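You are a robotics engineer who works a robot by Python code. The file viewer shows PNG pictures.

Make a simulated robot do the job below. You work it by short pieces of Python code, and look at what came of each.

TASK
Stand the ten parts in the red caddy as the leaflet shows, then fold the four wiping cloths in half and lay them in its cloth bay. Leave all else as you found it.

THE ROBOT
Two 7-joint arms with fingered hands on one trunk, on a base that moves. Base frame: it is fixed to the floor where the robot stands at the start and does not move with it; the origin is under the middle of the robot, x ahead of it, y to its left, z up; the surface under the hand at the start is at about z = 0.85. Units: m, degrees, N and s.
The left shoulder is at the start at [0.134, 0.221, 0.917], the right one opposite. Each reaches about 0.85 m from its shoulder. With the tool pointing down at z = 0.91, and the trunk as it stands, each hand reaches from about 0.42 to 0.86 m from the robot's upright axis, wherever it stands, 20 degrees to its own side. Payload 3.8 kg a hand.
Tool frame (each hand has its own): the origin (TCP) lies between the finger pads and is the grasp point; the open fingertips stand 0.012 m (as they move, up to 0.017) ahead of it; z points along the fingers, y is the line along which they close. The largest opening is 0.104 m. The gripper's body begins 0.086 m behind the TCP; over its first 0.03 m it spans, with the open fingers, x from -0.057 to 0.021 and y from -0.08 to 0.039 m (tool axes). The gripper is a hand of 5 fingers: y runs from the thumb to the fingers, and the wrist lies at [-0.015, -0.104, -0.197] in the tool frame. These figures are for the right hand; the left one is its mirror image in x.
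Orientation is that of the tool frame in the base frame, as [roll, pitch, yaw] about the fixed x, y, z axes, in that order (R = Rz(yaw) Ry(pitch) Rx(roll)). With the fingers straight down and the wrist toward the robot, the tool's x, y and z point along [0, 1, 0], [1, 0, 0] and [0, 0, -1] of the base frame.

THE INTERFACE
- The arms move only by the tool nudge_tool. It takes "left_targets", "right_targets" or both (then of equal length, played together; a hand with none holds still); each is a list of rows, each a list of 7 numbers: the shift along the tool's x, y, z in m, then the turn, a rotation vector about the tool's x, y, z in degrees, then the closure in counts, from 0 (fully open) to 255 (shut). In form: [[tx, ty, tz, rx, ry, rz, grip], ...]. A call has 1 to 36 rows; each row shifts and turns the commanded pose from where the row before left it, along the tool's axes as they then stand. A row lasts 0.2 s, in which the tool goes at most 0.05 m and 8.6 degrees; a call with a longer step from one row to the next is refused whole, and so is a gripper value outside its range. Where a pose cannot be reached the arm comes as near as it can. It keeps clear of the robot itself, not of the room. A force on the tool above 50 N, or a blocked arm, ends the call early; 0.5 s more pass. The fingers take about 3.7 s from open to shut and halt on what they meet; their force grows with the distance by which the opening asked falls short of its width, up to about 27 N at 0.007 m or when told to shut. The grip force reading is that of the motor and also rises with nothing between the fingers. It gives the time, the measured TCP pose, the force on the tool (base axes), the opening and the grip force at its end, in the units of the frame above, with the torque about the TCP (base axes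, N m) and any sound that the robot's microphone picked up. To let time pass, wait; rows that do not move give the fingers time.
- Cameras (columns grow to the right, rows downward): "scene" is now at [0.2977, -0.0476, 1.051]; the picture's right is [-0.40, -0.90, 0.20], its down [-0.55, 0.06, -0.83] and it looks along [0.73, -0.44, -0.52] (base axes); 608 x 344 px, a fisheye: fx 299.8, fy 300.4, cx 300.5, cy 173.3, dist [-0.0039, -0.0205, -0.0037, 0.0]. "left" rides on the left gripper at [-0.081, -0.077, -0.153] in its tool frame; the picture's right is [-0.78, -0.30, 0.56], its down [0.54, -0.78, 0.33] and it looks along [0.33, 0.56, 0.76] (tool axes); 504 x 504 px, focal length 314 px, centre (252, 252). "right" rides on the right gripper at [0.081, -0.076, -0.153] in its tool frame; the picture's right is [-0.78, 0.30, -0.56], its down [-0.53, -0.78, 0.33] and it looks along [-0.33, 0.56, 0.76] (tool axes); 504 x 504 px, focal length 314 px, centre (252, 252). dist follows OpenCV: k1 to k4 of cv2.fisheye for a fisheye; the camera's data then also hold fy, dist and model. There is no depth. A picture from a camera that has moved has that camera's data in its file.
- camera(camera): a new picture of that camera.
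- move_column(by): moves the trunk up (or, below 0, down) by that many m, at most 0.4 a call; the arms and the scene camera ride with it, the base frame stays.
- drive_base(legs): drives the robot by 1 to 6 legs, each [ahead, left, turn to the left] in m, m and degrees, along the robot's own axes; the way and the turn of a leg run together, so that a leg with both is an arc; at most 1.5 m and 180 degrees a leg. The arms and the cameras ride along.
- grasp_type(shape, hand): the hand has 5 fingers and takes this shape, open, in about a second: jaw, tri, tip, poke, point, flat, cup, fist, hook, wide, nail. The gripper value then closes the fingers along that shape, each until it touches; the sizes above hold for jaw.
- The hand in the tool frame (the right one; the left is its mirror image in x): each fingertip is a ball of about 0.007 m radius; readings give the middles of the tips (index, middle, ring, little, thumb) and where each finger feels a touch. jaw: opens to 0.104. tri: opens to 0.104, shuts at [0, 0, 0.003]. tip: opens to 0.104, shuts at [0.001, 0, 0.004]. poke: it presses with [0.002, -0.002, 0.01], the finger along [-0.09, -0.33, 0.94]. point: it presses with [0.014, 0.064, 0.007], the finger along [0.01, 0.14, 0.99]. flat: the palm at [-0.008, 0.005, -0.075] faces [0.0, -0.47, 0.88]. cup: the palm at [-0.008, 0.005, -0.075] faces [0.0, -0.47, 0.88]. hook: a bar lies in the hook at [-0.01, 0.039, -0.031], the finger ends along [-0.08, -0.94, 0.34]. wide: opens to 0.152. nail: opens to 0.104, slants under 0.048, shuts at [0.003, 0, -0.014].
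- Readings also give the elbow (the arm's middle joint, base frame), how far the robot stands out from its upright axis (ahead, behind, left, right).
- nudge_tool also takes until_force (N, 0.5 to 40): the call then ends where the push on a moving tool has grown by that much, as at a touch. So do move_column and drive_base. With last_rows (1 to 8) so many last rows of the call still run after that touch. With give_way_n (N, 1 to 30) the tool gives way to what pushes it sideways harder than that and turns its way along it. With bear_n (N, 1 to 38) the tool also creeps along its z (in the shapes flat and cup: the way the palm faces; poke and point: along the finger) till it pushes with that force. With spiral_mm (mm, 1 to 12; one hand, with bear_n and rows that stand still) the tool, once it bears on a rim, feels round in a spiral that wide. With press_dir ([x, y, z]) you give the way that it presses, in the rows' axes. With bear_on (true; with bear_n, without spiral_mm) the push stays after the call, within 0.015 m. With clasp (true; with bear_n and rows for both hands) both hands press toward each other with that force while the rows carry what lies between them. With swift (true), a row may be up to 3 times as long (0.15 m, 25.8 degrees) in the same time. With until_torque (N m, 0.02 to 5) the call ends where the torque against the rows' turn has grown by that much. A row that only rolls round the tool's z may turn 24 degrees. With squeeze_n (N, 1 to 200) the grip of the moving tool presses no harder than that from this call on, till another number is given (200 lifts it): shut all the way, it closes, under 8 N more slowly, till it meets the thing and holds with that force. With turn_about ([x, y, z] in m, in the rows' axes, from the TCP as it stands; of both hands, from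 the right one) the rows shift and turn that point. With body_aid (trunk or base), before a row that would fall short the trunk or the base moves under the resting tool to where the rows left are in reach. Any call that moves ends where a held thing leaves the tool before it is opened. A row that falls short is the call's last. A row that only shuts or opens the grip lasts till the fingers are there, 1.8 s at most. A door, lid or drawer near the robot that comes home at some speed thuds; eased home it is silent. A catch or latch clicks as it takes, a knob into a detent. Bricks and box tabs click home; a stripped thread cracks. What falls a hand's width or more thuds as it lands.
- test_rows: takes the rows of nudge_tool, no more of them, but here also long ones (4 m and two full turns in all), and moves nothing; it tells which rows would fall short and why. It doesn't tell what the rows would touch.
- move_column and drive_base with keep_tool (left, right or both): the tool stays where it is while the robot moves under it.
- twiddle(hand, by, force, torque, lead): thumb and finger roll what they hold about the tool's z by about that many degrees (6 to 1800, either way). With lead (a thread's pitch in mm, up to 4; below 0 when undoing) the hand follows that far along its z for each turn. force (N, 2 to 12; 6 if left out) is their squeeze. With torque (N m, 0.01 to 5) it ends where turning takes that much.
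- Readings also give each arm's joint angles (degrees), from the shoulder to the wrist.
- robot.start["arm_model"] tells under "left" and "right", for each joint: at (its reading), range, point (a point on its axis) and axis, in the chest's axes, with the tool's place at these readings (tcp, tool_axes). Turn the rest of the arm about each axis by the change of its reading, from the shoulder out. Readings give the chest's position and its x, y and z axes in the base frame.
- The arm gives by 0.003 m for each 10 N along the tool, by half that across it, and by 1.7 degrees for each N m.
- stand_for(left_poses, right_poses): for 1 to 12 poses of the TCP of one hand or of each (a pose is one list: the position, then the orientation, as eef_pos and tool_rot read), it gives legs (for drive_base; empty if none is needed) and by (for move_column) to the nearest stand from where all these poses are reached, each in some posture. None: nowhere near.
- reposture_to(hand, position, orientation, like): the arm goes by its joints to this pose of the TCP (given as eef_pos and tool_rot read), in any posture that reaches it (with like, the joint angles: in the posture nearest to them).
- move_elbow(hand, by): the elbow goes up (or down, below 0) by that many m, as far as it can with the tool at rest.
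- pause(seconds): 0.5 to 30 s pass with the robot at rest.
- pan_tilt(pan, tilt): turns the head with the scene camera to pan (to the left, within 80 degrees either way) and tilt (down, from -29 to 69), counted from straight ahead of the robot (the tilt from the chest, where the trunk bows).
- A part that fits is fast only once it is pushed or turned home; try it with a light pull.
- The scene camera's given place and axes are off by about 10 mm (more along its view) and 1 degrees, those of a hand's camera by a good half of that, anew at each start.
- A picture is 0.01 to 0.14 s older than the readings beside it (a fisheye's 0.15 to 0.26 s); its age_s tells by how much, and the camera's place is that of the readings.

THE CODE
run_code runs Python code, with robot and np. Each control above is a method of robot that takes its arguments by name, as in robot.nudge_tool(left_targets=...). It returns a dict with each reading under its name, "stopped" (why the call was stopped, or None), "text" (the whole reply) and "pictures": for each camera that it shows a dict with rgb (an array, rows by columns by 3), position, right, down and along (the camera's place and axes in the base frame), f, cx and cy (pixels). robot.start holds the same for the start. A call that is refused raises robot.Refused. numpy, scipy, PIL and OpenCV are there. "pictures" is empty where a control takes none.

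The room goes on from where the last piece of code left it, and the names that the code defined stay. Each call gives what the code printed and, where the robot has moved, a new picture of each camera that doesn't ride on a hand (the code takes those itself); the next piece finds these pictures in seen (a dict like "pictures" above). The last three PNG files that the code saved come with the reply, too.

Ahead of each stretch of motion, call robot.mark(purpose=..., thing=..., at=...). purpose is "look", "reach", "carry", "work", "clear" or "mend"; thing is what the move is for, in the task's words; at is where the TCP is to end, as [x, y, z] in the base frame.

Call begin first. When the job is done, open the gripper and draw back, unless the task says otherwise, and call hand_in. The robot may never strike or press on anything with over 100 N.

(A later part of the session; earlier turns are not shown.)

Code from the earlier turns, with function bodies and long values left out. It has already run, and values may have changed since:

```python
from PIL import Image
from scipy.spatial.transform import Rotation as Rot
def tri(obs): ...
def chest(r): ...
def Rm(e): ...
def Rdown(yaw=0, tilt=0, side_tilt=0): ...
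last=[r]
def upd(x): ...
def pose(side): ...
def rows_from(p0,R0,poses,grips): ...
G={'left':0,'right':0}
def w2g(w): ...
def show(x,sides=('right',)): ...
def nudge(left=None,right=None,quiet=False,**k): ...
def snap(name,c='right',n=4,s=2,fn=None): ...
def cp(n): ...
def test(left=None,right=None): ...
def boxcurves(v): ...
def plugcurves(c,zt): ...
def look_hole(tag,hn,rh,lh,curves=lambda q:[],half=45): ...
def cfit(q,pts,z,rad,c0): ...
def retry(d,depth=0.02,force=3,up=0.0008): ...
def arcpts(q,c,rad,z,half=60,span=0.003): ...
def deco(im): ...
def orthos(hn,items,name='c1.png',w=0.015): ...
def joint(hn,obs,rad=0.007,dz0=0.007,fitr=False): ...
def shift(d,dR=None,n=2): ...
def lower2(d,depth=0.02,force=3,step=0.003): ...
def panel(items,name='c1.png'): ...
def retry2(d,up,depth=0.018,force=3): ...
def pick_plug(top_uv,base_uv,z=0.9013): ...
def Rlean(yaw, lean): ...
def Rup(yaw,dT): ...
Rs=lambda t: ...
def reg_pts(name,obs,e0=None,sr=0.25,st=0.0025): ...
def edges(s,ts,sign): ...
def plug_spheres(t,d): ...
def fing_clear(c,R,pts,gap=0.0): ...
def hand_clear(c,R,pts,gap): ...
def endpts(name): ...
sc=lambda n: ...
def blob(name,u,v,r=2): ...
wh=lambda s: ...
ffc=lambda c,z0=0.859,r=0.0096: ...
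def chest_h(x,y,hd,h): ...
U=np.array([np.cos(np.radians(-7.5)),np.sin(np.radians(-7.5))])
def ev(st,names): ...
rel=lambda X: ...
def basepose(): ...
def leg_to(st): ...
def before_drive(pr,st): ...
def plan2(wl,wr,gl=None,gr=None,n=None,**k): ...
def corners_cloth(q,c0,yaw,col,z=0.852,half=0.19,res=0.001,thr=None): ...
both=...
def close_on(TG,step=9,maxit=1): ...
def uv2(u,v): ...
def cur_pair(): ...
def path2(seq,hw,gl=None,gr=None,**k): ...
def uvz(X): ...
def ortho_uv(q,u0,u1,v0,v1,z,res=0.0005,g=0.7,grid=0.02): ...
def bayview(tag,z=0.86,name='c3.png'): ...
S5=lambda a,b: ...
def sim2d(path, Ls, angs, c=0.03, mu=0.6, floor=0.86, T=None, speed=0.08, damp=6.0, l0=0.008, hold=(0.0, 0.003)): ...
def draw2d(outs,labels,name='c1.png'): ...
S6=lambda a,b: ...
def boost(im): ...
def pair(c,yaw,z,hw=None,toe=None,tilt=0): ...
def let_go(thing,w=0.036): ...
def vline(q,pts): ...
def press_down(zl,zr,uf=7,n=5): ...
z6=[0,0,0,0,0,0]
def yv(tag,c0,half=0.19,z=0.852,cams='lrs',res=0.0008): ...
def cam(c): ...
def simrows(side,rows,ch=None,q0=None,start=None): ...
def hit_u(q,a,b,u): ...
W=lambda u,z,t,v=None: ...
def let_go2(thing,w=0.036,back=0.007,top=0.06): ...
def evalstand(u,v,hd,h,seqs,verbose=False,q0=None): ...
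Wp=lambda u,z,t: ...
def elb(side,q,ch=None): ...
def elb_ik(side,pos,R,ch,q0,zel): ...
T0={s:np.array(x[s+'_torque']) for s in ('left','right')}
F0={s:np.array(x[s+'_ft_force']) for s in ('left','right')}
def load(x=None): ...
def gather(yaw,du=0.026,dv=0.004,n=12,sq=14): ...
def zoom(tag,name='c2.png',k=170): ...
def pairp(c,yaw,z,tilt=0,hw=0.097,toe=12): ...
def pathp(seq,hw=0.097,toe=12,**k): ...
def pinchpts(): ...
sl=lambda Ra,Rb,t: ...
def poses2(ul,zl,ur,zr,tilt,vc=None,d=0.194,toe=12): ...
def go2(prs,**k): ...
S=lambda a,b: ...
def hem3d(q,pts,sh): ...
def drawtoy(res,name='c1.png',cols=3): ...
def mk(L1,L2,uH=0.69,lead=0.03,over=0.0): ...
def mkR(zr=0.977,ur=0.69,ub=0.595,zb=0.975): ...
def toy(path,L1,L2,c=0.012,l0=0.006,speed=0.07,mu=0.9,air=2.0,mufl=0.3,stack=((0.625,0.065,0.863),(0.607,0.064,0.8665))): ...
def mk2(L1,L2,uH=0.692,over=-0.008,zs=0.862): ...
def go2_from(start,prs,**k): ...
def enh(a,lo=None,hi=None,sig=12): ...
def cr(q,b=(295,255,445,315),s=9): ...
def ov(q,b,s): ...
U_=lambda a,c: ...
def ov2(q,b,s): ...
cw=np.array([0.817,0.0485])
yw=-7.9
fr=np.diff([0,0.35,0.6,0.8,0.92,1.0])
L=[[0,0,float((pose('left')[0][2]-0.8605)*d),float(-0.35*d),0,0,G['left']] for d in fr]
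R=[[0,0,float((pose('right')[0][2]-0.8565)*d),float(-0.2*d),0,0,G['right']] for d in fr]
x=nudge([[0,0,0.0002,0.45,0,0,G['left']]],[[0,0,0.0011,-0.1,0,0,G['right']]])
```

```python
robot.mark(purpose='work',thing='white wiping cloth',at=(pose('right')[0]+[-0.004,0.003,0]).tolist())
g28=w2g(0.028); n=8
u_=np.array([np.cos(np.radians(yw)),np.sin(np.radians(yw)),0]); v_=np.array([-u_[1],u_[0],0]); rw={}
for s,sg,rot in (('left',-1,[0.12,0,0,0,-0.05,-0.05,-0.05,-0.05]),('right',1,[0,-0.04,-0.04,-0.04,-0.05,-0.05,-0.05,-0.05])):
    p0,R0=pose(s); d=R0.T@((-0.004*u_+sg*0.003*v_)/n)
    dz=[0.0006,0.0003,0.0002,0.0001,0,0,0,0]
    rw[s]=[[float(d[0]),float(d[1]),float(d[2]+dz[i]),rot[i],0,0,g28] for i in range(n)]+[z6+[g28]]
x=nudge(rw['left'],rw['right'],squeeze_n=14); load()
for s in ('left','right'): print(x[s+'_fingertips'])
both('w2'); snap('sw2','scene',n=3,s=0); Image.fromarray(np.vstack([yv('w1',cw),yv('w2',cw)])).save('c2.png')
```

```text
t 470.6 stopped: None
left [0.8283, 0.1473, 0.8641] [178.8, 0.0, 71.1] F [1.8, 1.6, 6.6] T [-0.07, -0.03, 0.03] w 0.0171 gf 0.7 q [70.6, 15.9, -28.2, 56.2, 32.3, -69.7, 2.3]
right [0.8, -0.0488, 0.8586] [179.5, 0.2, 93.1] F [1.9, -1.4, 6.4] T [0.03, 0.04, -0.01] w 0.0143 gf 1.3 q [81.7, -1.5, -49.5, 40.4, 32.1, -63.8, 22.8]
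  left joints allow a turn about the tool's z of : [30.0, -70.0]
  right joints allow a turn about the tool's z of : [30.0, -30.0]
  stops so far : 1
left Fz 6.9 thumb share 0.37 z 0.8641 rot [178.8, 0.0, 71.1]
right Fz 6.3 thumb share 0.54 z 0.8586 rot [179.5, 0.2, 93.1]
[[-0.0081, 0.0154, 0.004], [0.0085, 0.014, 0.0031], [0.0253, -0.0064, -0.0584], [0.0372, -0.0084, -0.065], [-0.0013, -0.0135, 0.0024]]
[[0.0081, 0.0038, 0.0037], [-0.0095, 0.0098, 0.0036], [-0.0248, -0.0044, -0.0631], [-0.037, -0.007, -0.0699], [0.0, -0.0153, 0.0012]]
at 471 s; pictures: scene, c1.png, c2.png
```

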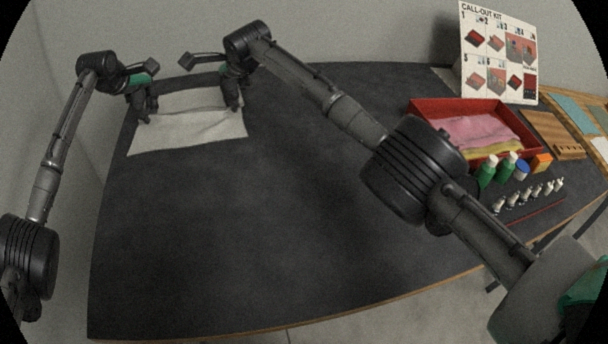

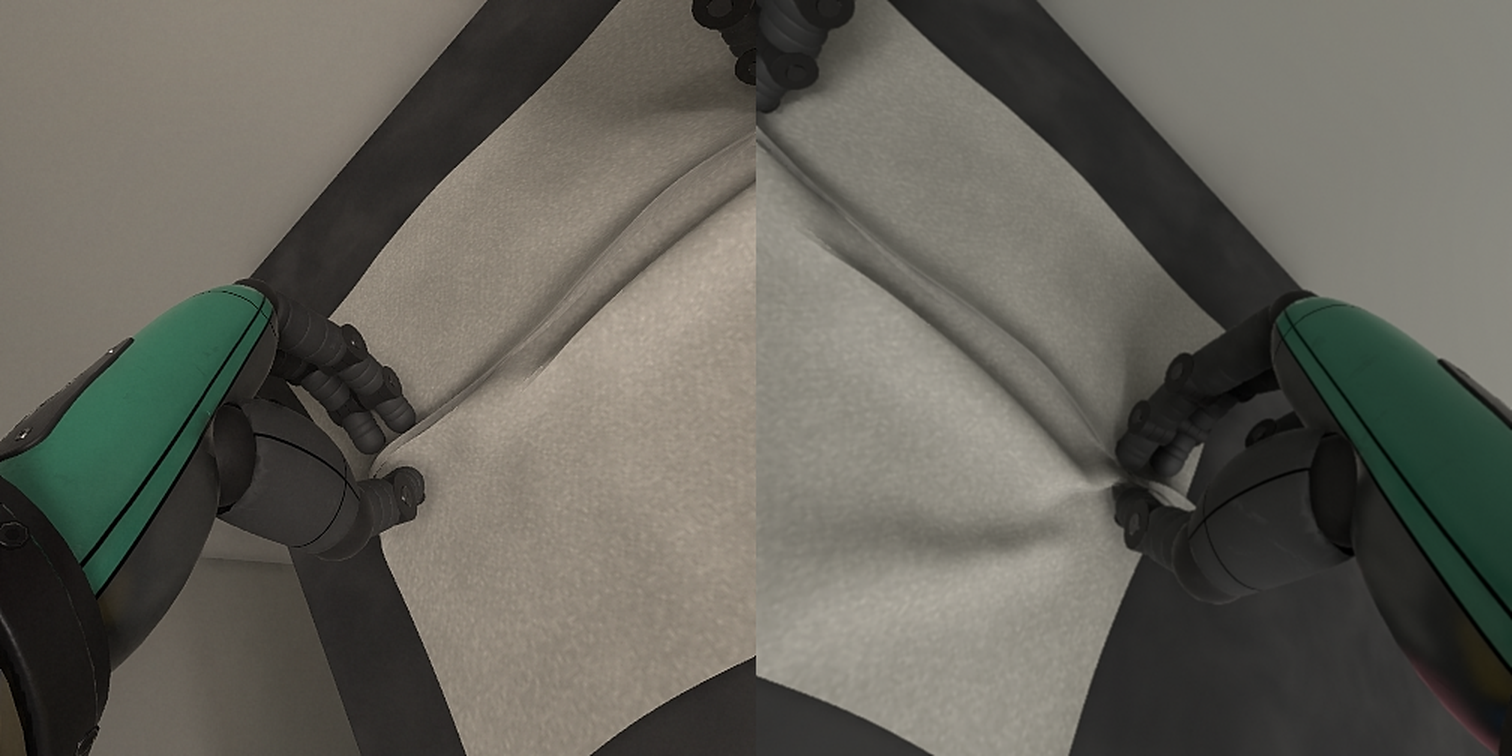

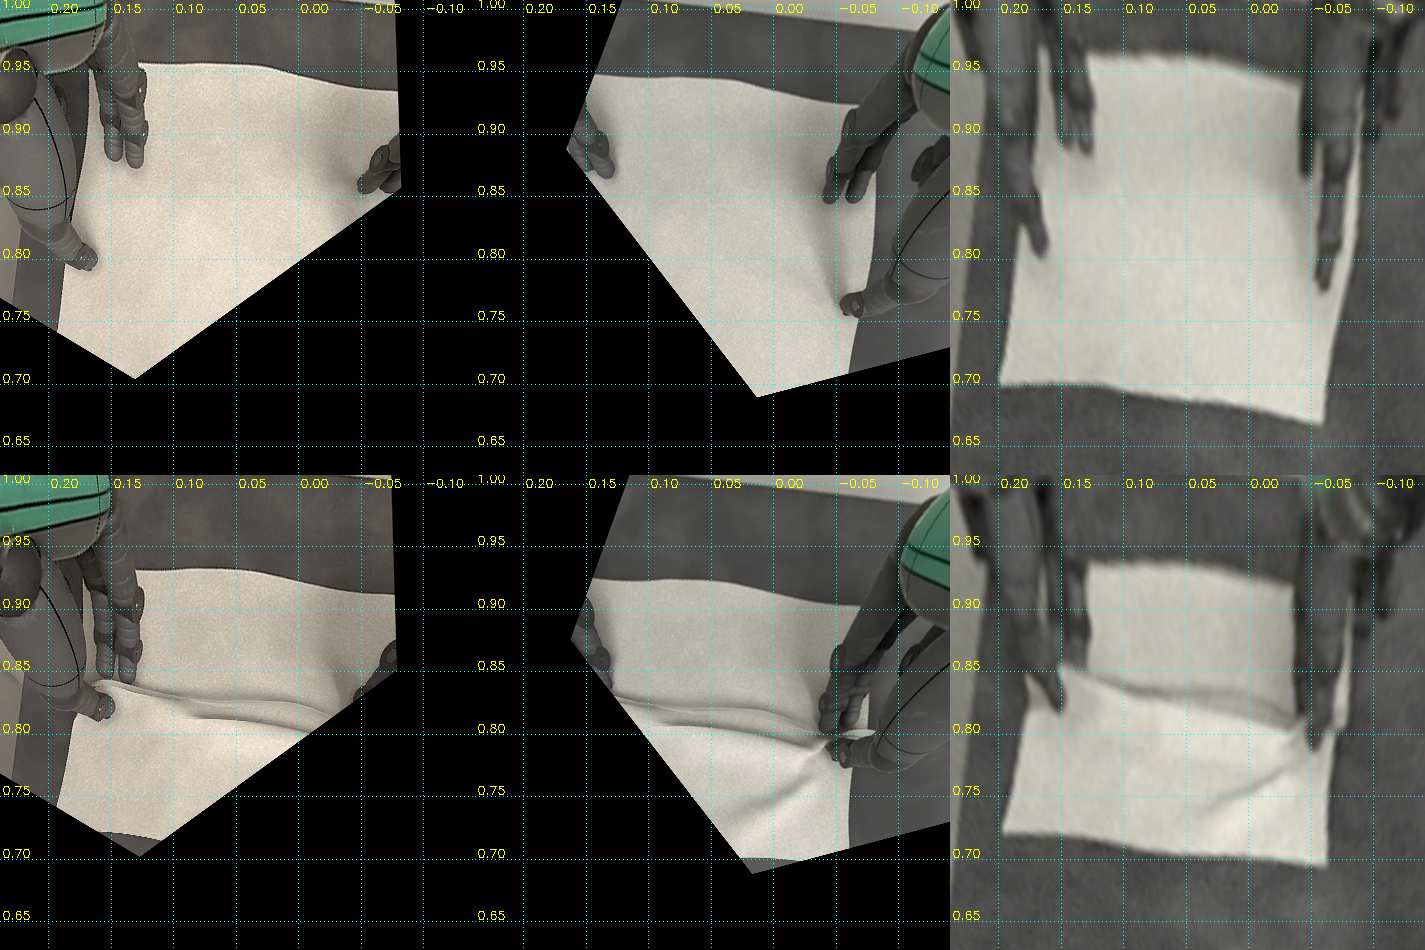

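```python
x=nudge([[0,0,0,-0.8,0,0,g28]]+[z6+[255]]*3,[[0,0,0,-0.5,0,0,g28]]+[z6+[255]]*3,squeeze_n=14)
for s in ('left','right'): print(x[s+'_fingertips'])
both('w3'); snap('sw3','scene',n=3,s=0); zoom('w3','c3.png',200); Image.fromarray(np.vstack([yv('w2',cw),yv('w3',cw)])).save('c2.png')
```

```text
t 472.1 stopped: None
left [0.8283, 0.146, 0.8642] [177.8, 0.0, 71.2] F [3.0, -1.5, 5.3] T [-0.11, -0.1, 0.04] w 0.0087 gf 13.9 q [69.6, 16.3, -28.1, 57.6, 32.1, -69.0, 2.8]
right [0.8003, -0.0476, 0.8597] [178.7, 0.1, 93.3] F [0.9, 0.5, 7.7] T [0.05, 0.03, 0.01] w 0.0028 gf 14.6 q [81.1, -0.9, -49.6, 42.0, 31.7, -63.6, 23.4]
  left_mean force : [3.15, -0.42, 4.97]
  right_mean force : [0.89, -0.62, 7.36]
  left joints allow a turn about the tool's z of : [40.0, -70.0]
  right joints allow a turn about the tool's z of : [30.0, -30.0]
  stops so far : 1
[[-0.0088, 0.0114, 0.0042], [0.0085, 0.0091, 0.0029], [0.0249, -0.0062, -0.0644], [0.0368, -0.0059, -0.0684], [-0.0008, -0.0039, -0.0001]]
[[0.0081, 0.0021, 0.0042], [-0.0085, 0.0032, 0.0021], [-0.0249, -0.0044, -0.0648], [-0.0376, -0.0054, -0.0703], [-0.0006, -0.0129, 0.002]]
at 472 s; pictures: scene, c1.png, c3.png, c2.png
```

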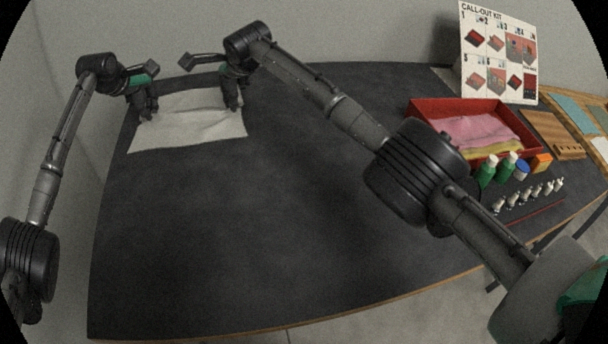

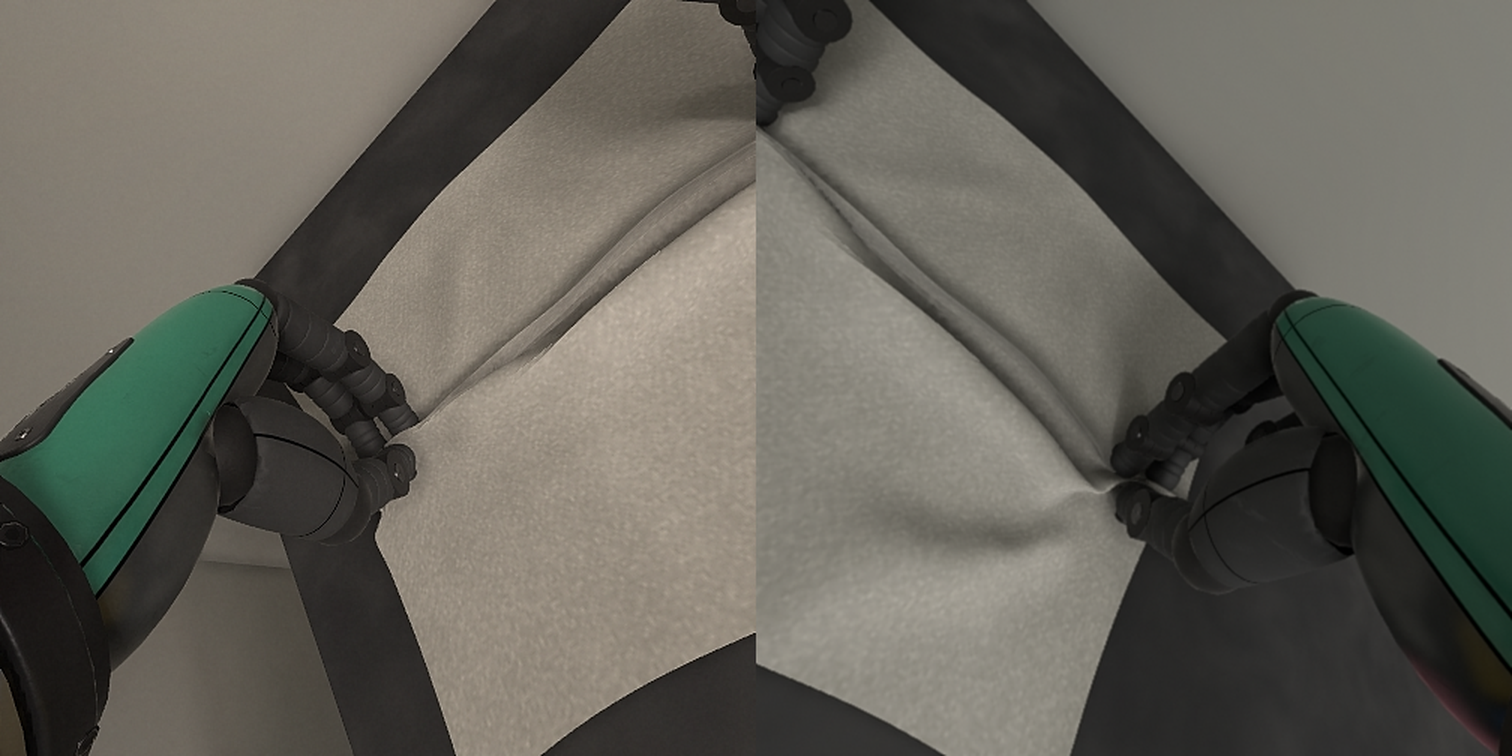

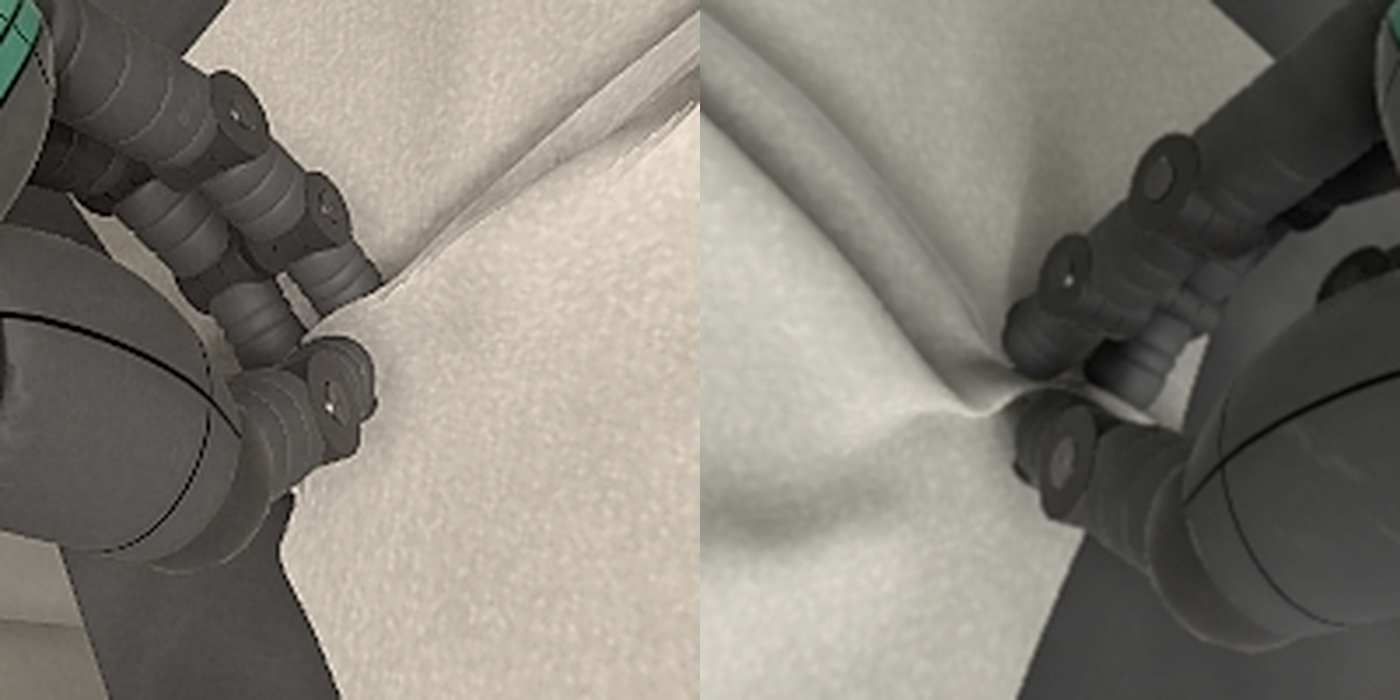

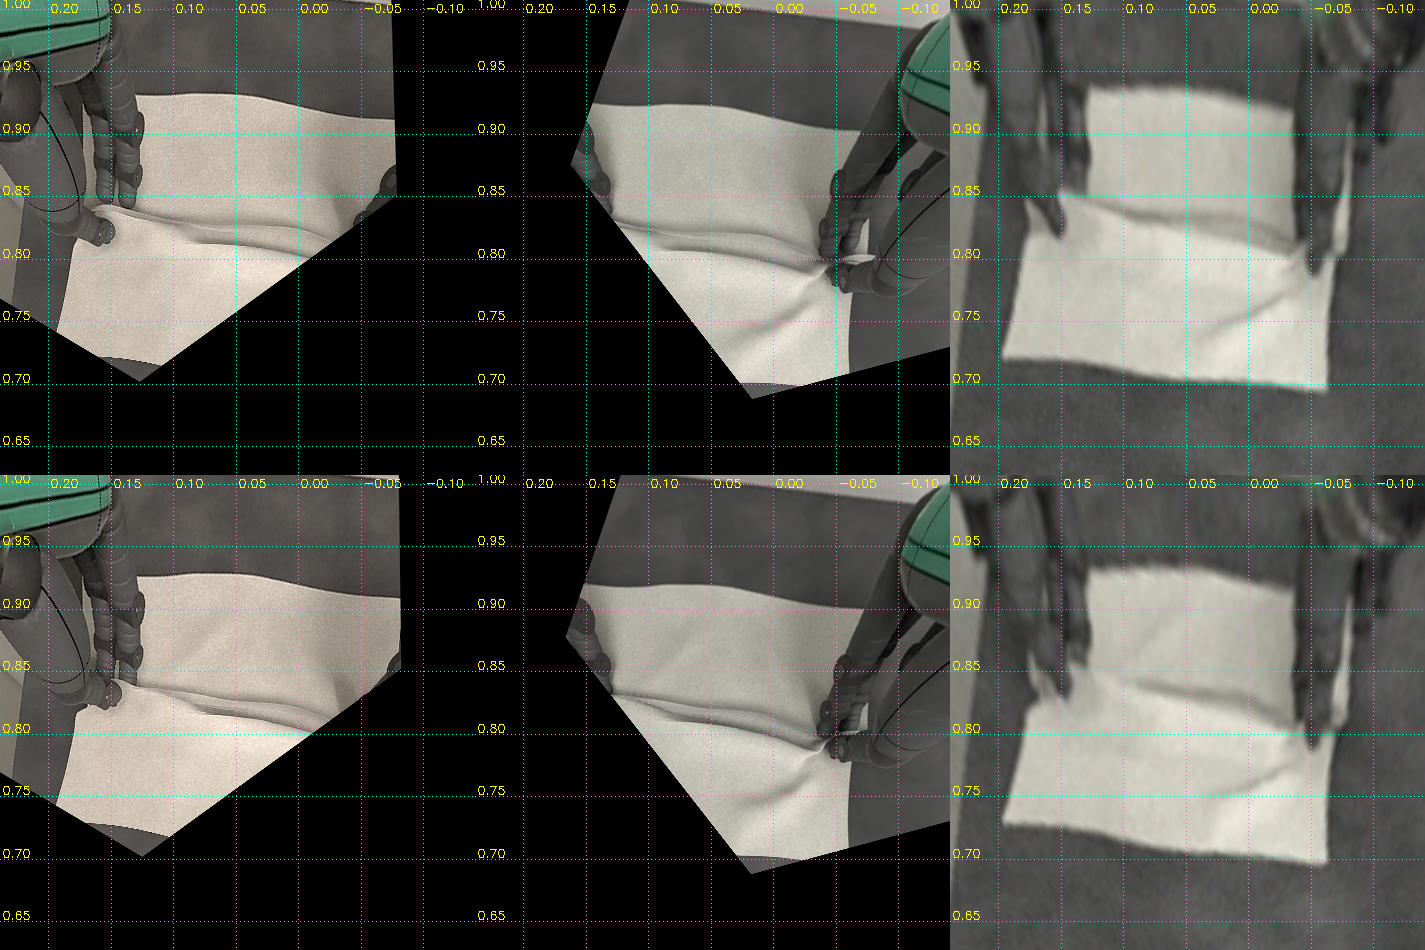

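```python
import inspect
OFF={'left':0.003,'right':-0.005}
both('w0')
snap('sw0','scene',n=3,s=2)
print(cur_pair(), pinchpts(), basepose())
print(last[0]['text'])
```

```text
(array([0.8143, 0.0492, 0.8619]), np.float64(-8.229516562394908), np.float64(0.09780715720232339)) {'left': array([0.8311, 0.145 , 0.8643]), 'right': array([ 0.7953, -0.0479,  0.8596])} [ 0.0708  0.0508 -7.6   ]
clock: 472.1
left_eef_pos: [0.8283, 0.146, 0.8642]
left_tool_rot: [177.8, 0.0, 71.2]
left_ft_force: [3.0, -1.5, 5.3]
left_mean force: [3.15, -0.42, 4.97]
left_torque: [-0.11, -0.1, 0.04]
left_gripper_width: 0.0087
left_gripper_force: 13.9
left_shape: tri
left_fingertips: [[-0.0088, 0.0114, 0.0042], [0.0085, 0.0091, 0.0029], [0.0249, -0.0062, -0.0644], [0.0368, -0.0059, -0.0684], [-0.0008, -0.0039, -0.0001]]
left_joint angles: [69.6, 16.3, -28.1, 57.6, 32.1, -69.0, 2.8]
left_elbow: [0.425, 0.2982, 0.9782]
right_eef_pos: [0.8003, -0.0476, 0.8597]
right_tool_rot: [178.7, 0.1, 93.3]
right_ft_force: [0.9, 0.5, 7.7]
right_mean force: [0.89, -0.62, 7.36]
right_torque: [0.05, 0.03, 0.01]
right_gripper_width: 0.0028
right_gripper_force: 14.6
right_shape: tri
right_fingertips: [[0.0081, 0.0021, 0.0042], [-0.0085, 0.0032, 0.0021], [-0.0249, -0.0044, -0.0648], [-0.0376, -0.0054, -0.0703], [-0.0006, -0.0129, 0.002]]
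right_joint angles: [81.1, -0.9, -49.6, 42.0, 31.7, -63.6, 23.4]
right_elbow: [0.3867, -0.1842, 1.0231]
left joints allow a turn about the tool's z of: [40.0, -70.0]
right joints allow a turn about the tool's z of: [30.0, -30.0]
trunk travel left (down, up): [-0.187, 0.27]
robot x, y, heading: [0.0708, 0.0508, -7.6]
stands out: [0.79, 0.36, 0.36, 0.34]
chest position: [0.0934, 0.0493, 1.1112]
chest axes: [[0.9736, -0.127, -0.1896], [0.1294, 0.9916, 0.0001], [0.188, -0.0247, 0.9819]]
head pan, tilt: [-12.1, 36.0]
stops so far: 1
at 472 s; pictures: c1.png, scene.png
```

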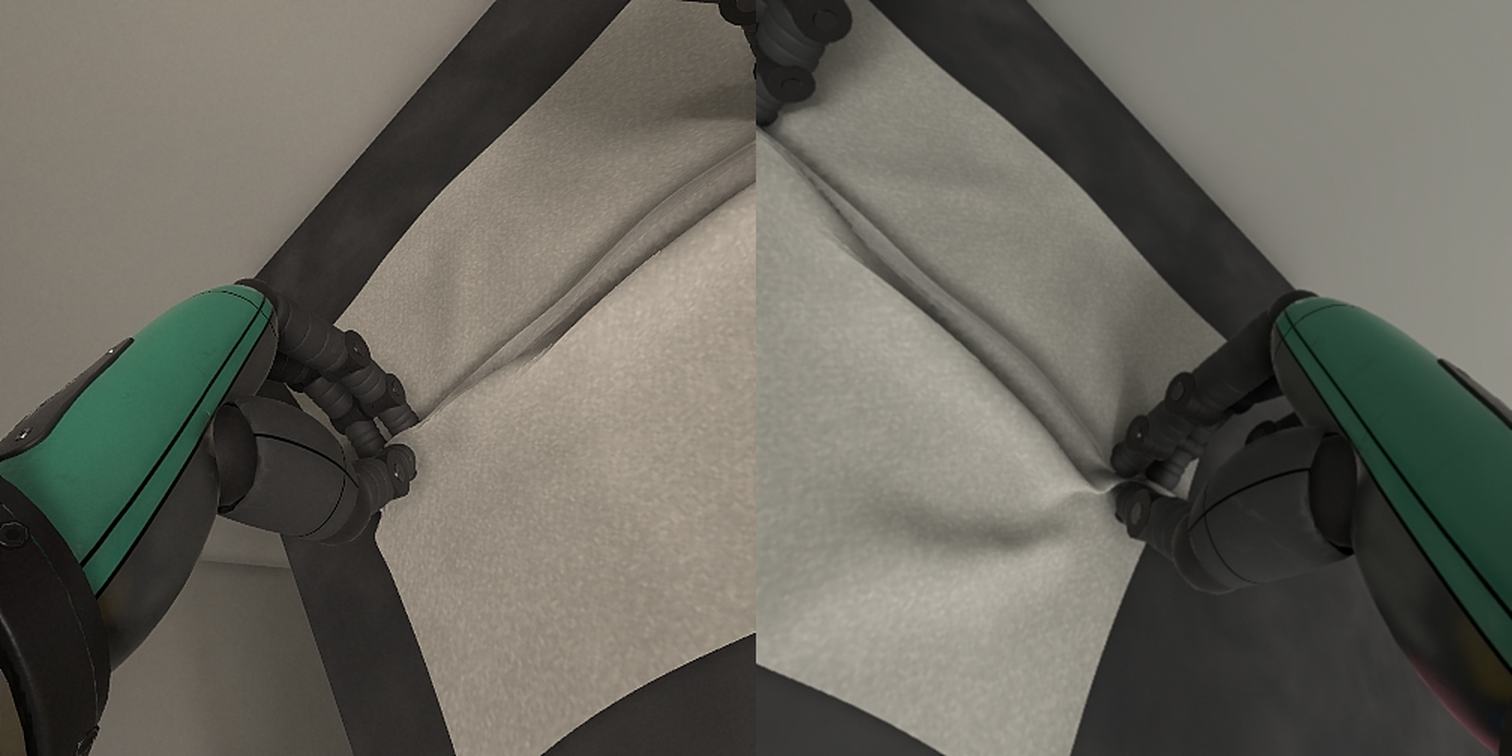

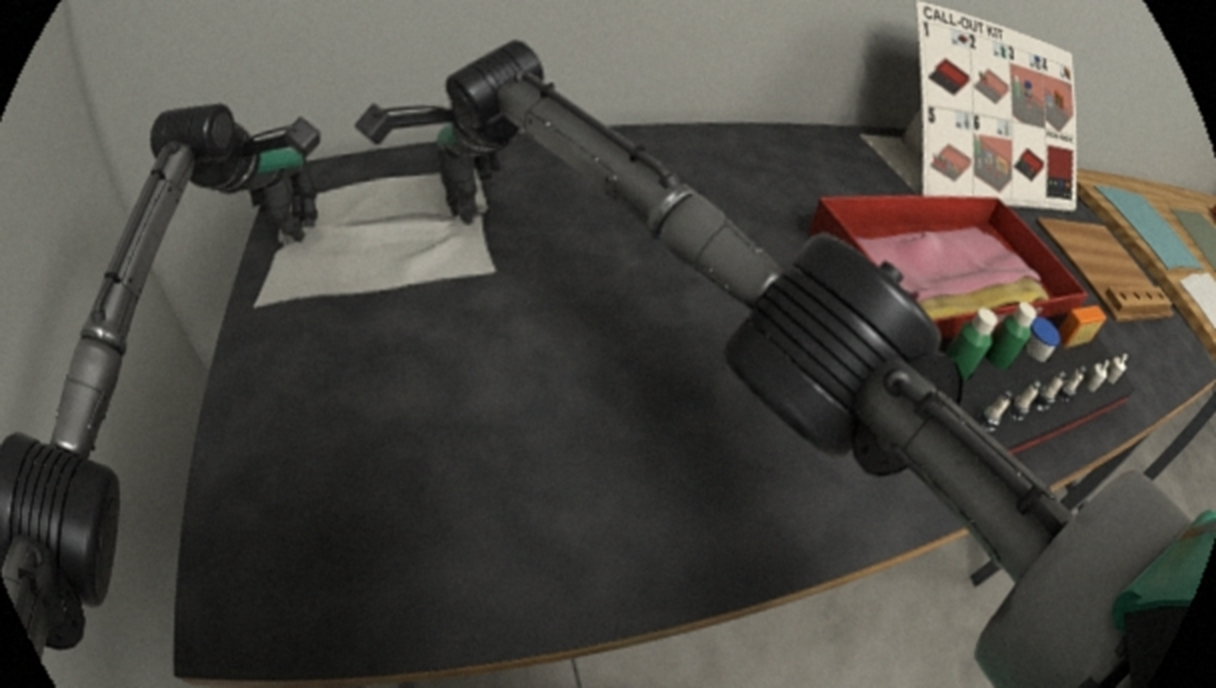

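```python
pp=pinchpts(); c=(pp['left']+pp['right'])/2; d=pp['left']-pp['right']; yw=np.degrees(np.arctan2(-d[0],d[1])); print(c,yw,np.linalg.norm(d))
# lift straight, pinch points keep their place; yaws kept
def lift_rows(zs,tl,du):
    out={}
    for s in ('left','right'):
        p0,R0=pose(s); pc=pp[s]; yaw0=np.degrees(np.arctan2(R0[1,1],R0[0,1])); t0={'left':2.2,'right':1.3}[s]
        ps=[]
        for z,t,k in zip(zs,tl,du):
            R_=Rdown(yaw0,t0+(14-t0)*t); zz=pc[2]+z+( (0.862-pc[2])*min(1,z/0.05))
            ps.append((np.r_[pc[:2]-U*k,zz]-R_[:,1]*OFF[s],R_))
        out[s]=rows_from(p0,R0,ps,[255]*len(ps))
    return out
zs=np.cumsum([0.003,0.004,0.005,0.006,0.007,0.008,0.009,0.009,0.009,0.007,0.004]); print(zs)
tl=np.clip((zs-0.01)/(zs[-1]-0.01),0,1); du=tl*0.0
rw=lift_rows(zs,tl,du)
print(np.round(rw['left'],4)); print(np.round(rw['right'],4))
print(test(rw['left'],rw['right']))
for s in rw:
    o=simrows(s,rw[s]); print(s,np.round(o[[0,5,-1]],1), elb(s,o[-1][:7]))
```

```text
[0.8132 0.0486 0.862 ] -10.520761944614986 0.19627752843817312
[0.003 0.007 0.012 0.018 0.025 0.033 0.042 0.051 0.06  0.067 0.071]
[[  0.       0.0001  -0.0029  -0.       0.       0.     255.    ]
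 [  0.       0.0001  -0.0038   0.       0.       0.     255.    ]
 [  0.       0.0002  -0.0047  -0.3869  -0.       0.     255.    ]
 [ -0.       0.0003  -0.0057  -1.1607  -0.      -0.     255.    ]
 [ -0.       0.0004  -0.0066  -1.3541   0.       0.     255.    ]
 [  0.       0.0007  -0.0075  -1.5475  -0.      -0.     255.    ]
 [ -0.       0.001   -0.0084  -1.741   -0.      -0.     255.    ]
 [  0.       0.0013  -0.0084  -1.741    0.       0.     255.    ]
 [ -0.       0.0016  -0.0088  -1.741    0.       0.     255.    ]
 [ -0.       0.0014  -0.0068  -1.3541  -0.       0.     255.    ]
 [  0.       0.0009  -0.0039  -0.7738   0.      -0.     255.    ]]
[[ -0.       0.0001  -0.0031  -0.       0.1      0.     255.    ]
 [  0.       0.0001  -0.0042   0.       0.       0.     255.    ]
 [  0.       0.0001  -0.0053  -0.4164   0.      -0.     255.    ]
 [ -0.       0.0002  -0.0064  -1.2492  -0.      -0.     255.    ]
 [  0.       0.0004  -0.0075  -1.4574   0.       0.     255.    ]
 [  0.       0.0006  -0.0085  -1.6656   0.       0.     255.    ]
 [  0.       0.001   -0.0095  -1.8738  -0.      -0.     255.    ]
 [ -0.       0.0013  -0.0095  -1.8738   0.       0.     255.    ]
 [  0.       0.0015  -0.009   -1.8738  -0.       0.     255.    ]
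 [  0.       0.0014  -0.007   -1.4574   0.      -0.     255.    ]
 [ -0.       0.0009  -0.004   -0.8328   0.      -0.     255.    ]]
TEST: every row is in reach
True
left [[ 69.9  16.2 -28.1  57.5  32.1 -69.2   2.8   0.    0. ]
 [ 68.4  18.2 -26.9  64.2  31.9 -69.2   4.4   0.    0. ]
 [ 65.8  20.6 -25.1  72.8  31.1 -67.2   6.5   0.    0. ]] [0.3675 0.3734 0.966 ]
right [[ 81.4  -0.9 -49.4  41.9  31.9 -63.7  23.3   0.    0. ]
 [ 80.    3.  -49.5  52.1  29.6 -65.3  26.9   0.    0. ]
 [ 78.2   7.4 -49.4  63.5  25.5 -64.9  31.5   0.    0. ]] [ 0.4026 -0.1748  1.0087]
at 472 s; pictures: scene
```

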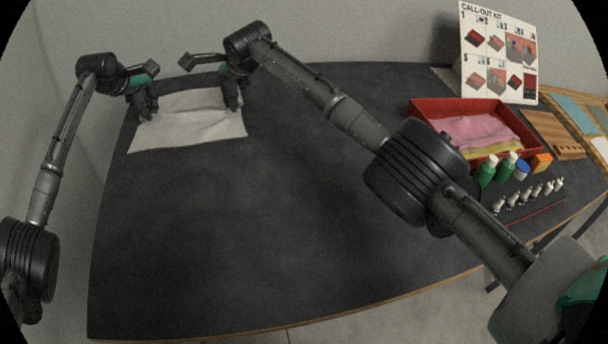

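```python
robot.mark(purpose='work',thing='white wiping cloth',at=[0.80,-0.048,0.93])
x=nudge(rw['left'],rw['right'])
both('w1'); snap('sw1','scene',n=3,s=2)
print(x['left_fingertips'],x['right_fingertips'])
```

```text
t 474.8 stopped: None
left [0.8279, 0.1465, 0.9273] [166.8, 0.0, 71.3] F [0.5, 0.0, -0.8] T [-0.03, 0.01, -0.03] w 0.0067 gf 14.6 q [65.5, 20.4, -25.0, 72.6, 31.0, -67.5, 6.4]
right [0.8002, -0.0488, 0.9285] [166.4, 0.0, 93.0] F [0.0, -0.1, -0.4] T [0.01, -0.02, -0.01] w 0.0 gf 13.6 q [78.3, 7.9, -50.8, 63.6, 26.1, -64.6, 32.5]
  left joints allow a turn about the tool's z of : [60.0, -90.0]
  right joints allow a turn about the tool's z of : [60.0, -60.0]
  stops so far : 1
[[-0.0089, 0.0105, 0.0041], [0.0085, 0.0091, 0.0029], [0.0245, -0.0035, -0.0651], [0.0371, -0.0053, -0.0701], [-0.0012, -0.0054, 0.0005]] [[0.0069, 0.0005, 0.0035], [-0.0083, 0.0021, 0.0043], [-0.0251, -0.0038, -0.0665], [-0.0371, -0.0049, -0.0707], [-0.0006, -0.0125, 0.0031]]
at 475 s; pictures: scene, c1.png, scene.png
```

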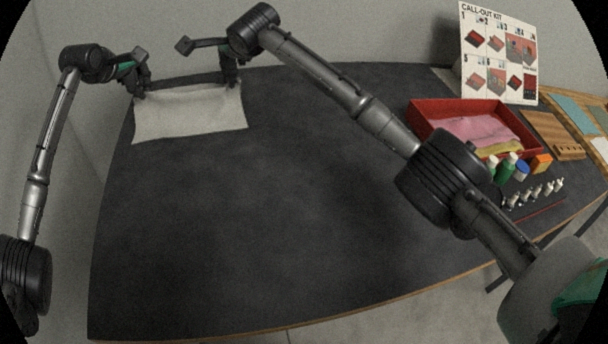

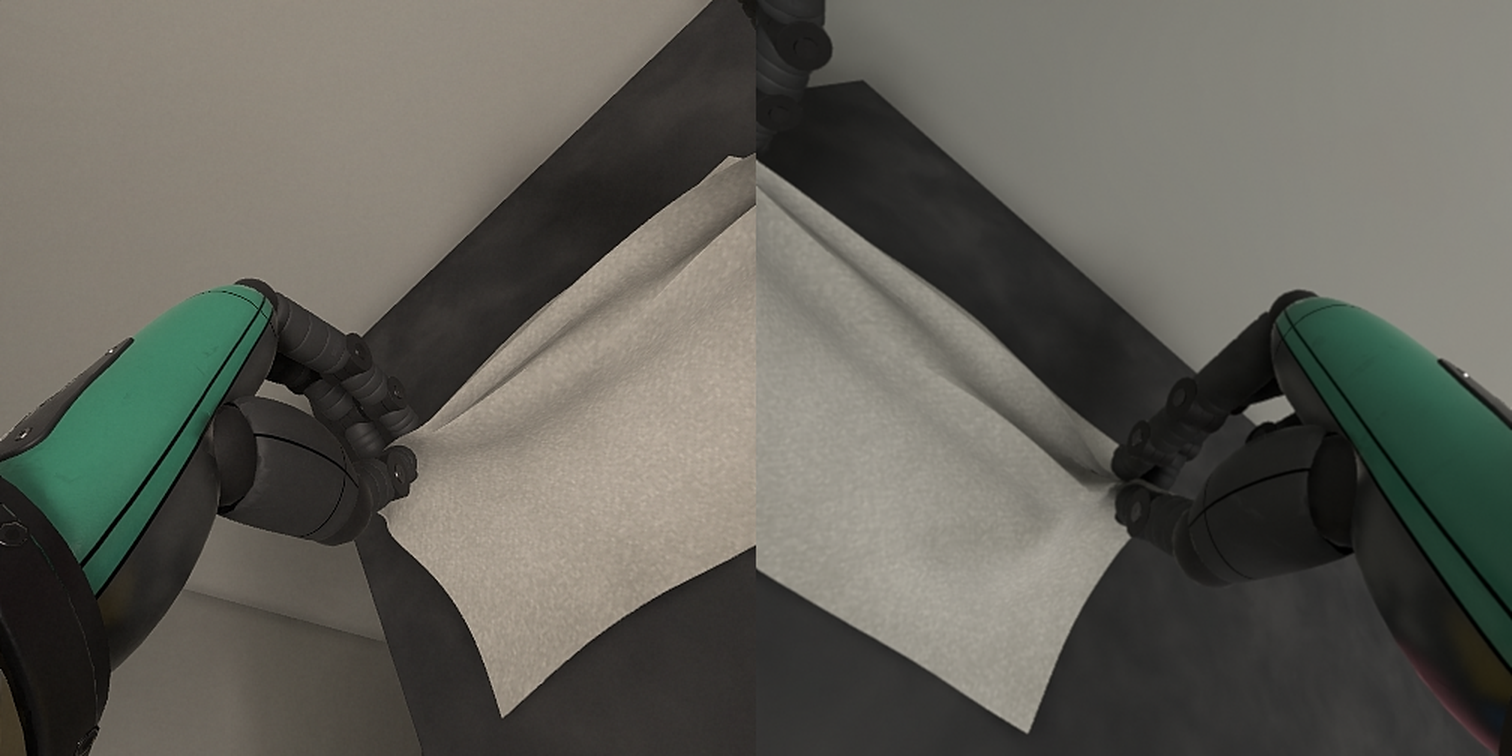

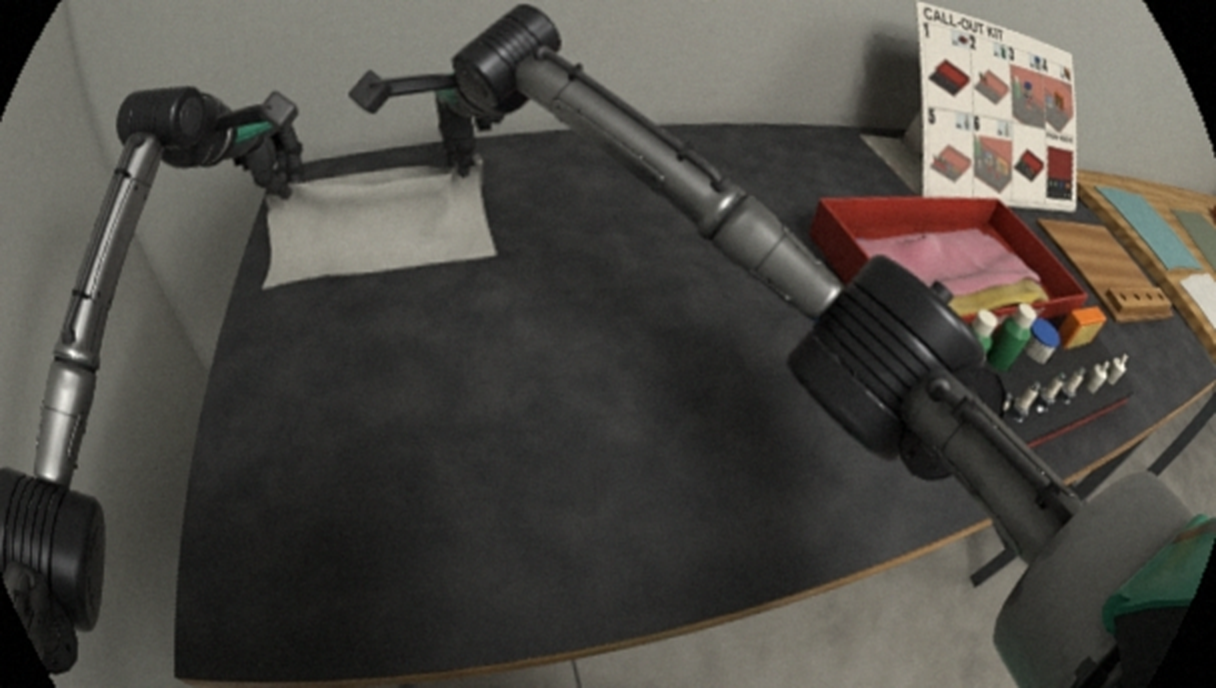

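```python
robot.mark(purpose='work',thing='white wiping cloth',at=[0.80,-0.049,1.03])
x=upd(robot.move_column(by=0.10)); show(x,('left','right'))
both('w2'); snap('sw2','scene',n=3,s=2)
print(x['left_fingertips'],x['right_fingertips'],x['chest position'],x['left_elbow'],x['right_elbow'])
```

```text
t 476.6 stopped: None
left [0.8282, 0.1464, 1.0246] [166.4, 0.1, 71.0] F [0.2, 0.1, -0.7] T [-0.01, -0.02, -0.02] w 0.0067 gf 13.9 q [62.5, 13.5, -19.5, 60.2, 27.0, -63.2, -1.2]
right [0.8003, -0.0486, 1.0266] [166.1, 0.2, 93.3] F [0.3, -0.1, 0.1] T [0.0, 0.04, 0.0] w 0.0 gf 14.4 q [69.4, -4.1, -31.7, 49.5, 12.8, -60.2, 18.9]
  stops so far : 1
[[-0.0089, 0.0105, 0.0041], [0.0085, 0.0091, 0.0029], [0.0245, -0.0035, -0.0651], [0.0371, -0.0053, -0.0701], [-0.0012, -0.0054, 0.0005]] [[0.0069, 0.0005, 0.0035], [-0.0083, 0.0021, 0.0043], [-0.0251, -0.0038, -0.0665], [-0.0371, -0.0049, -0.0707], [-0.0006, -0.0125, 0.0031]] [0.0627, 0.0535, 1.215] [0.3931, 0.2921, 1.0839] [0.348, -0.1699, 1.112]
at 478 s; pictures: scene, c1.png, scene.png
```

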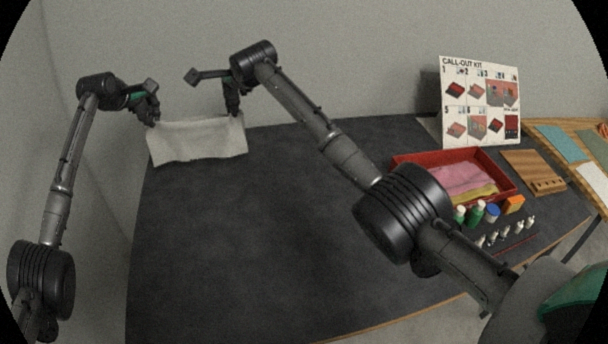

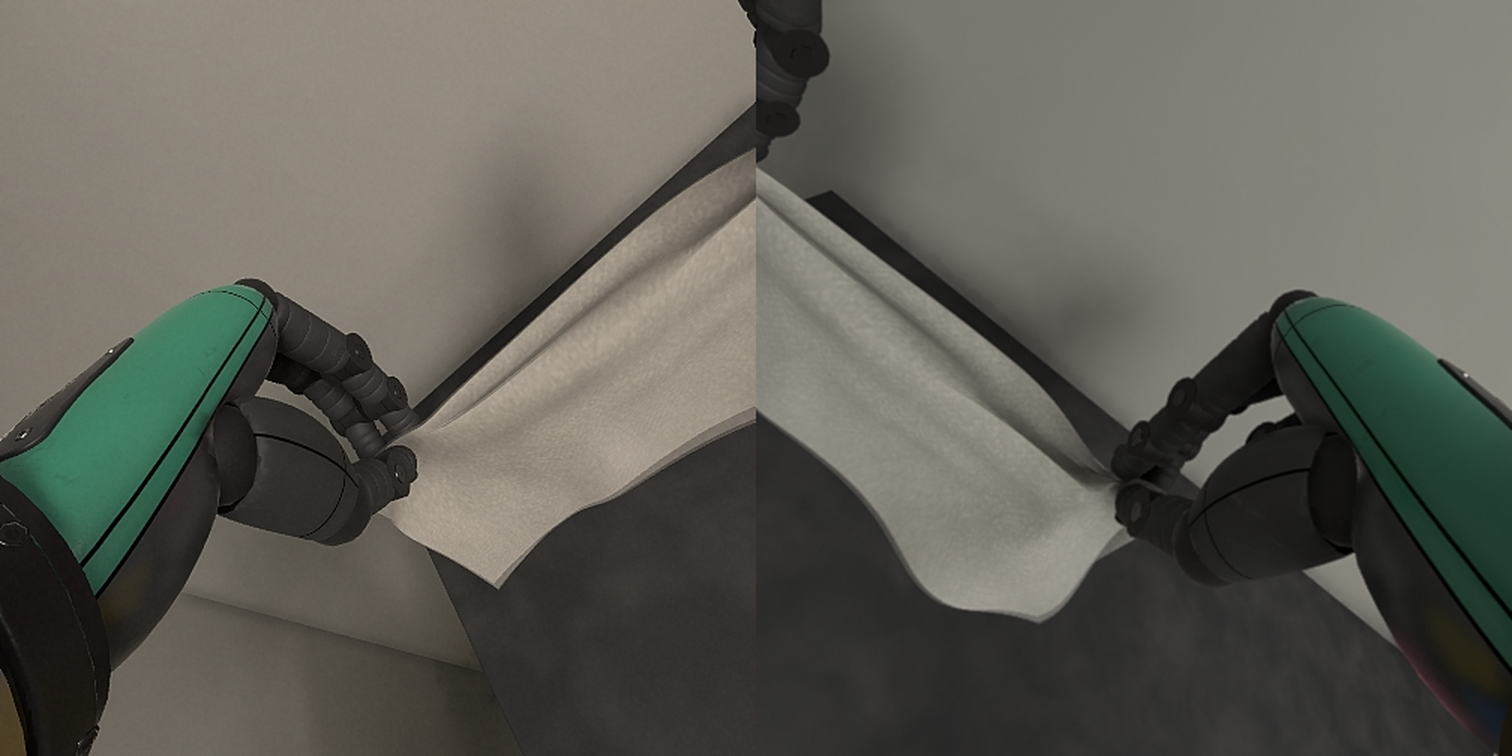

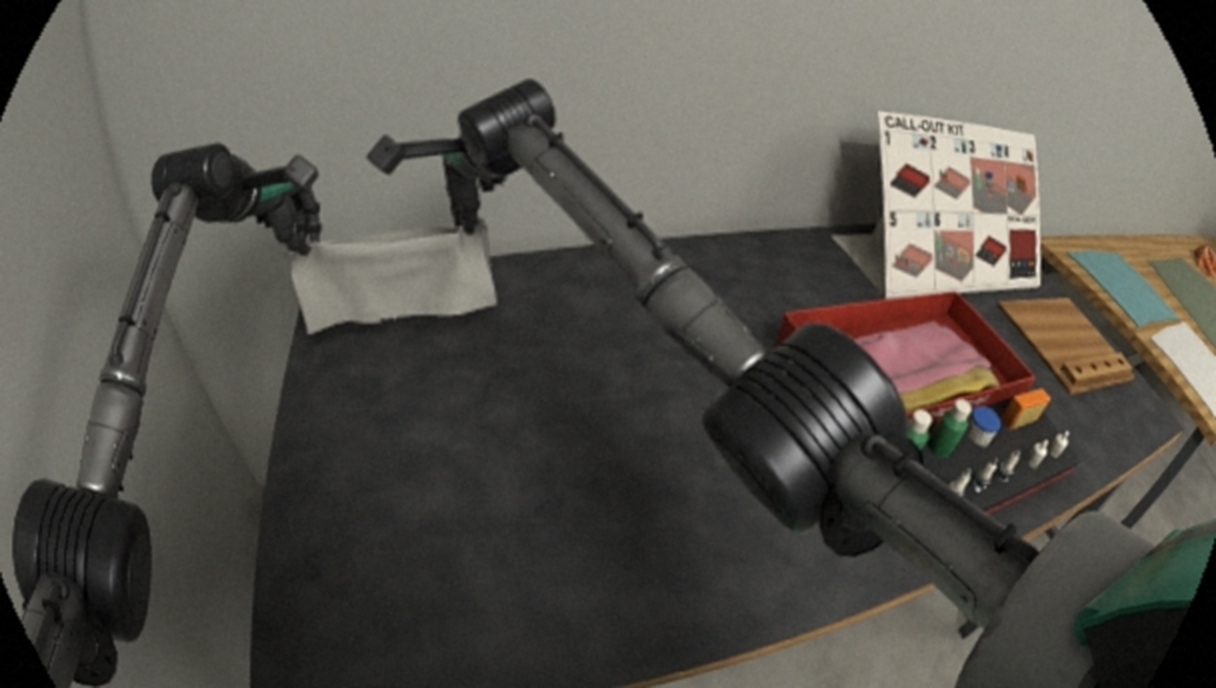

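```python
l,r,s=cp('lw2'),cp('rw2'),cp('sw2')
XL,e1=tri([(l,497/1.5,586/1.5),(s,308/2,333/2)]); XR,e2=tri([(r,(1041-756)/1.5,620/1.5),(s,496/2,305/2)])
pp=pinchpts()
print('corners',uvz(XL),e1,uvz(XR),e2); print('pinch',uvz(pp['left']),uvz(pp['right']))
print('hang',pp['left'][2]-XL[2],pp['right'][2]-XR[2])
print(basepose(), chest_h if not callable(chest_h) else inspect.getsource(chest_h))
```

```text
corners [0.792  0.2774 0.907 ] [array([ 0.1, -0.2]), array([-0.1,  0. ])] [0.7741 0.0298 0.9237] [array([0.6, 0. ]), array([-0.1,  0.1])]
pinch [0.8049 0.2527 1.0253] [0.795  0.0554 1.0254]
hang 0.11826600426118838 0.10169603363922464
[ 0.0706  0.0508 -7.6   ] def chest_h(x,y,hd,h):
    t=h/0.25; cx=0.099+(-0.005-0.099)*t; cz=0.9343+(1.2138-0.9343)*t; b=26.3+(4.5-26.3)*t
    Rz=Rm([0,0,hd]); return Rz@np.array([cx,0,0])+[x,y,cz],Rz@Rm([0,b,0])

at 478 s; pictures: none, as the robot has not moved
```

```python
VC=-0.503
lay=[(0.768,1.045,26),(0.768,0.998,26),(0.735,0.982,26),(0.70,0.967,24),(0.66,0.941,18),(0.625,0.916,11),(0.60,0.903,6),(0.58,0.898,3)]
b=basepose(); ch0=chest(last[0])
def after_drive(st):
    Rr=Rm([0,0,st[2]-b[2]]); f=lambda p:Rr@(p-np.r_[b[:2],0])+np.r_[st[:2],0]
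    return {s:(f(pose(s)[0]),Rr@pose(s)[1]) for s in ('left','right')},(f(ch0[0]),Rr@ch0[1])
for uv in [(0.064,-0.275),(0.064,-0.33),(0.04,-0.35),(0.02,-0.35),(0.064,-0.38)]:
    st=np.r_[uv2(*uv),-7.5]; start,ch=after_drive(st)
    prs=[poses2(u,z,u,z,t,d=0.196) for u,z,t in lay]
    rows=go2_from(start,prs,vmax=0.04,corner=0.01)
    print(uv,st.round(3),len(rows[0]))
    for s,r_ in zip(('left','right'),rows):
        o=simrows(s,r_,ch=ch,start=start[s]); E=np.array([elb(s,q[:7],ch) for q in o])
        print('  ',s,'maxerr',o[:,7].max().round(1),o[:,8].max().round(1),'elbow minz',E[E[:,2].argmin()].round(3),'q4 min',o[:,3].min().round(0),'qend',o[-1,:7].round(0))
print(robot.stand_for(left_poses=[list(p['left'][0])+list(Rot.from_matrix(p['left'][1]).as_euler('xyz',degrees=True)) for p in prs],right_poses=[list(p['right'][0])+list(Rot.from_matrix(p['right'][1]).as_euler('xyz',degrees=True)) for p in prs])['text'])
```

```text
(0.064, -0.275) [ 0.028 -0.281 -7.5  ] 21
   left maxerr 0.0 0.0 elbow minz [ 0.262 -0.131  0.984] q4 min 52.0 qend [ 36. -12. -45.  83.  -8. -81.  35.]
   right maxerr 0.0 0.0 elbow minz [ 0.186 -0.677  1.001] q4 min 50.0 qend [ 14.  43.  -3. 105.  45. -69.   1.]
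(0.064, -0.33) [ 0.02  -0.336 -7.5  ] 19
   left maxerr 0.0 0.0 elbow minz [ 0.252 -0.149  0.968] q4 min 61.0 qend [ 33.  -5. -41.  93.  -5. -83.  31.]
   right maxerr 0.0 0.0 elbow minz [ 0.188 -0.72   0.992] q4 min 51.0 qend [ 17.  39.  -9. 109.  38. -71.   8.]
(0.04, -0.35) [-0.006 -0.352 -7.5  ] 18
   left maxerr 0.0 0.0 elbow minz [ 0.238 -0.161  0.973] q4 min 57.0 qend [ 35.  -3. -38.  90.  -2. -81.  28.]
   right maxerr 0.0 0.0 elbow minz [ 0.178 -0.732  0.992] q4 min 51.0 qend [ 23.  36. -14. 104.  35. -72.   9.]
(0.02, -0.35) [-0.026 -0.35  -7.5  ] 18
   left maxerr 0.0 0.0 elbow minz [ 0.23  -0.166  0.982] q4 min 48.0 qend [ 38.  -4. -37.  85.  -1. -78.  28.]
   right maxerr 0.0 0.0 elbow minz [ 0.173 -0.725  0.995] q4 min 50.0 qend [ 27.  34. -15.  99.  35. -71.   7.]
(0.064, -0.38) [ 0.014 -0.385 -7.5  ] 17
   left maxerr 0.0 0.0 elbow minz [ 0.242 -0.166  0.958] q4 min 61.0 qend [ 30.   2. -38. 100.  -1. -83.  27.]
   right maxerr 0.0 0.0 elbow minz [ 0.195 -0.754  0.983] q4 min 51.0 qend [ 20.  35. -15. 111.  31. -74.  14.]
legs: [[0.075, -0.45, 0.0]]
by: 0.0
at 478 s; pictures: scene
```

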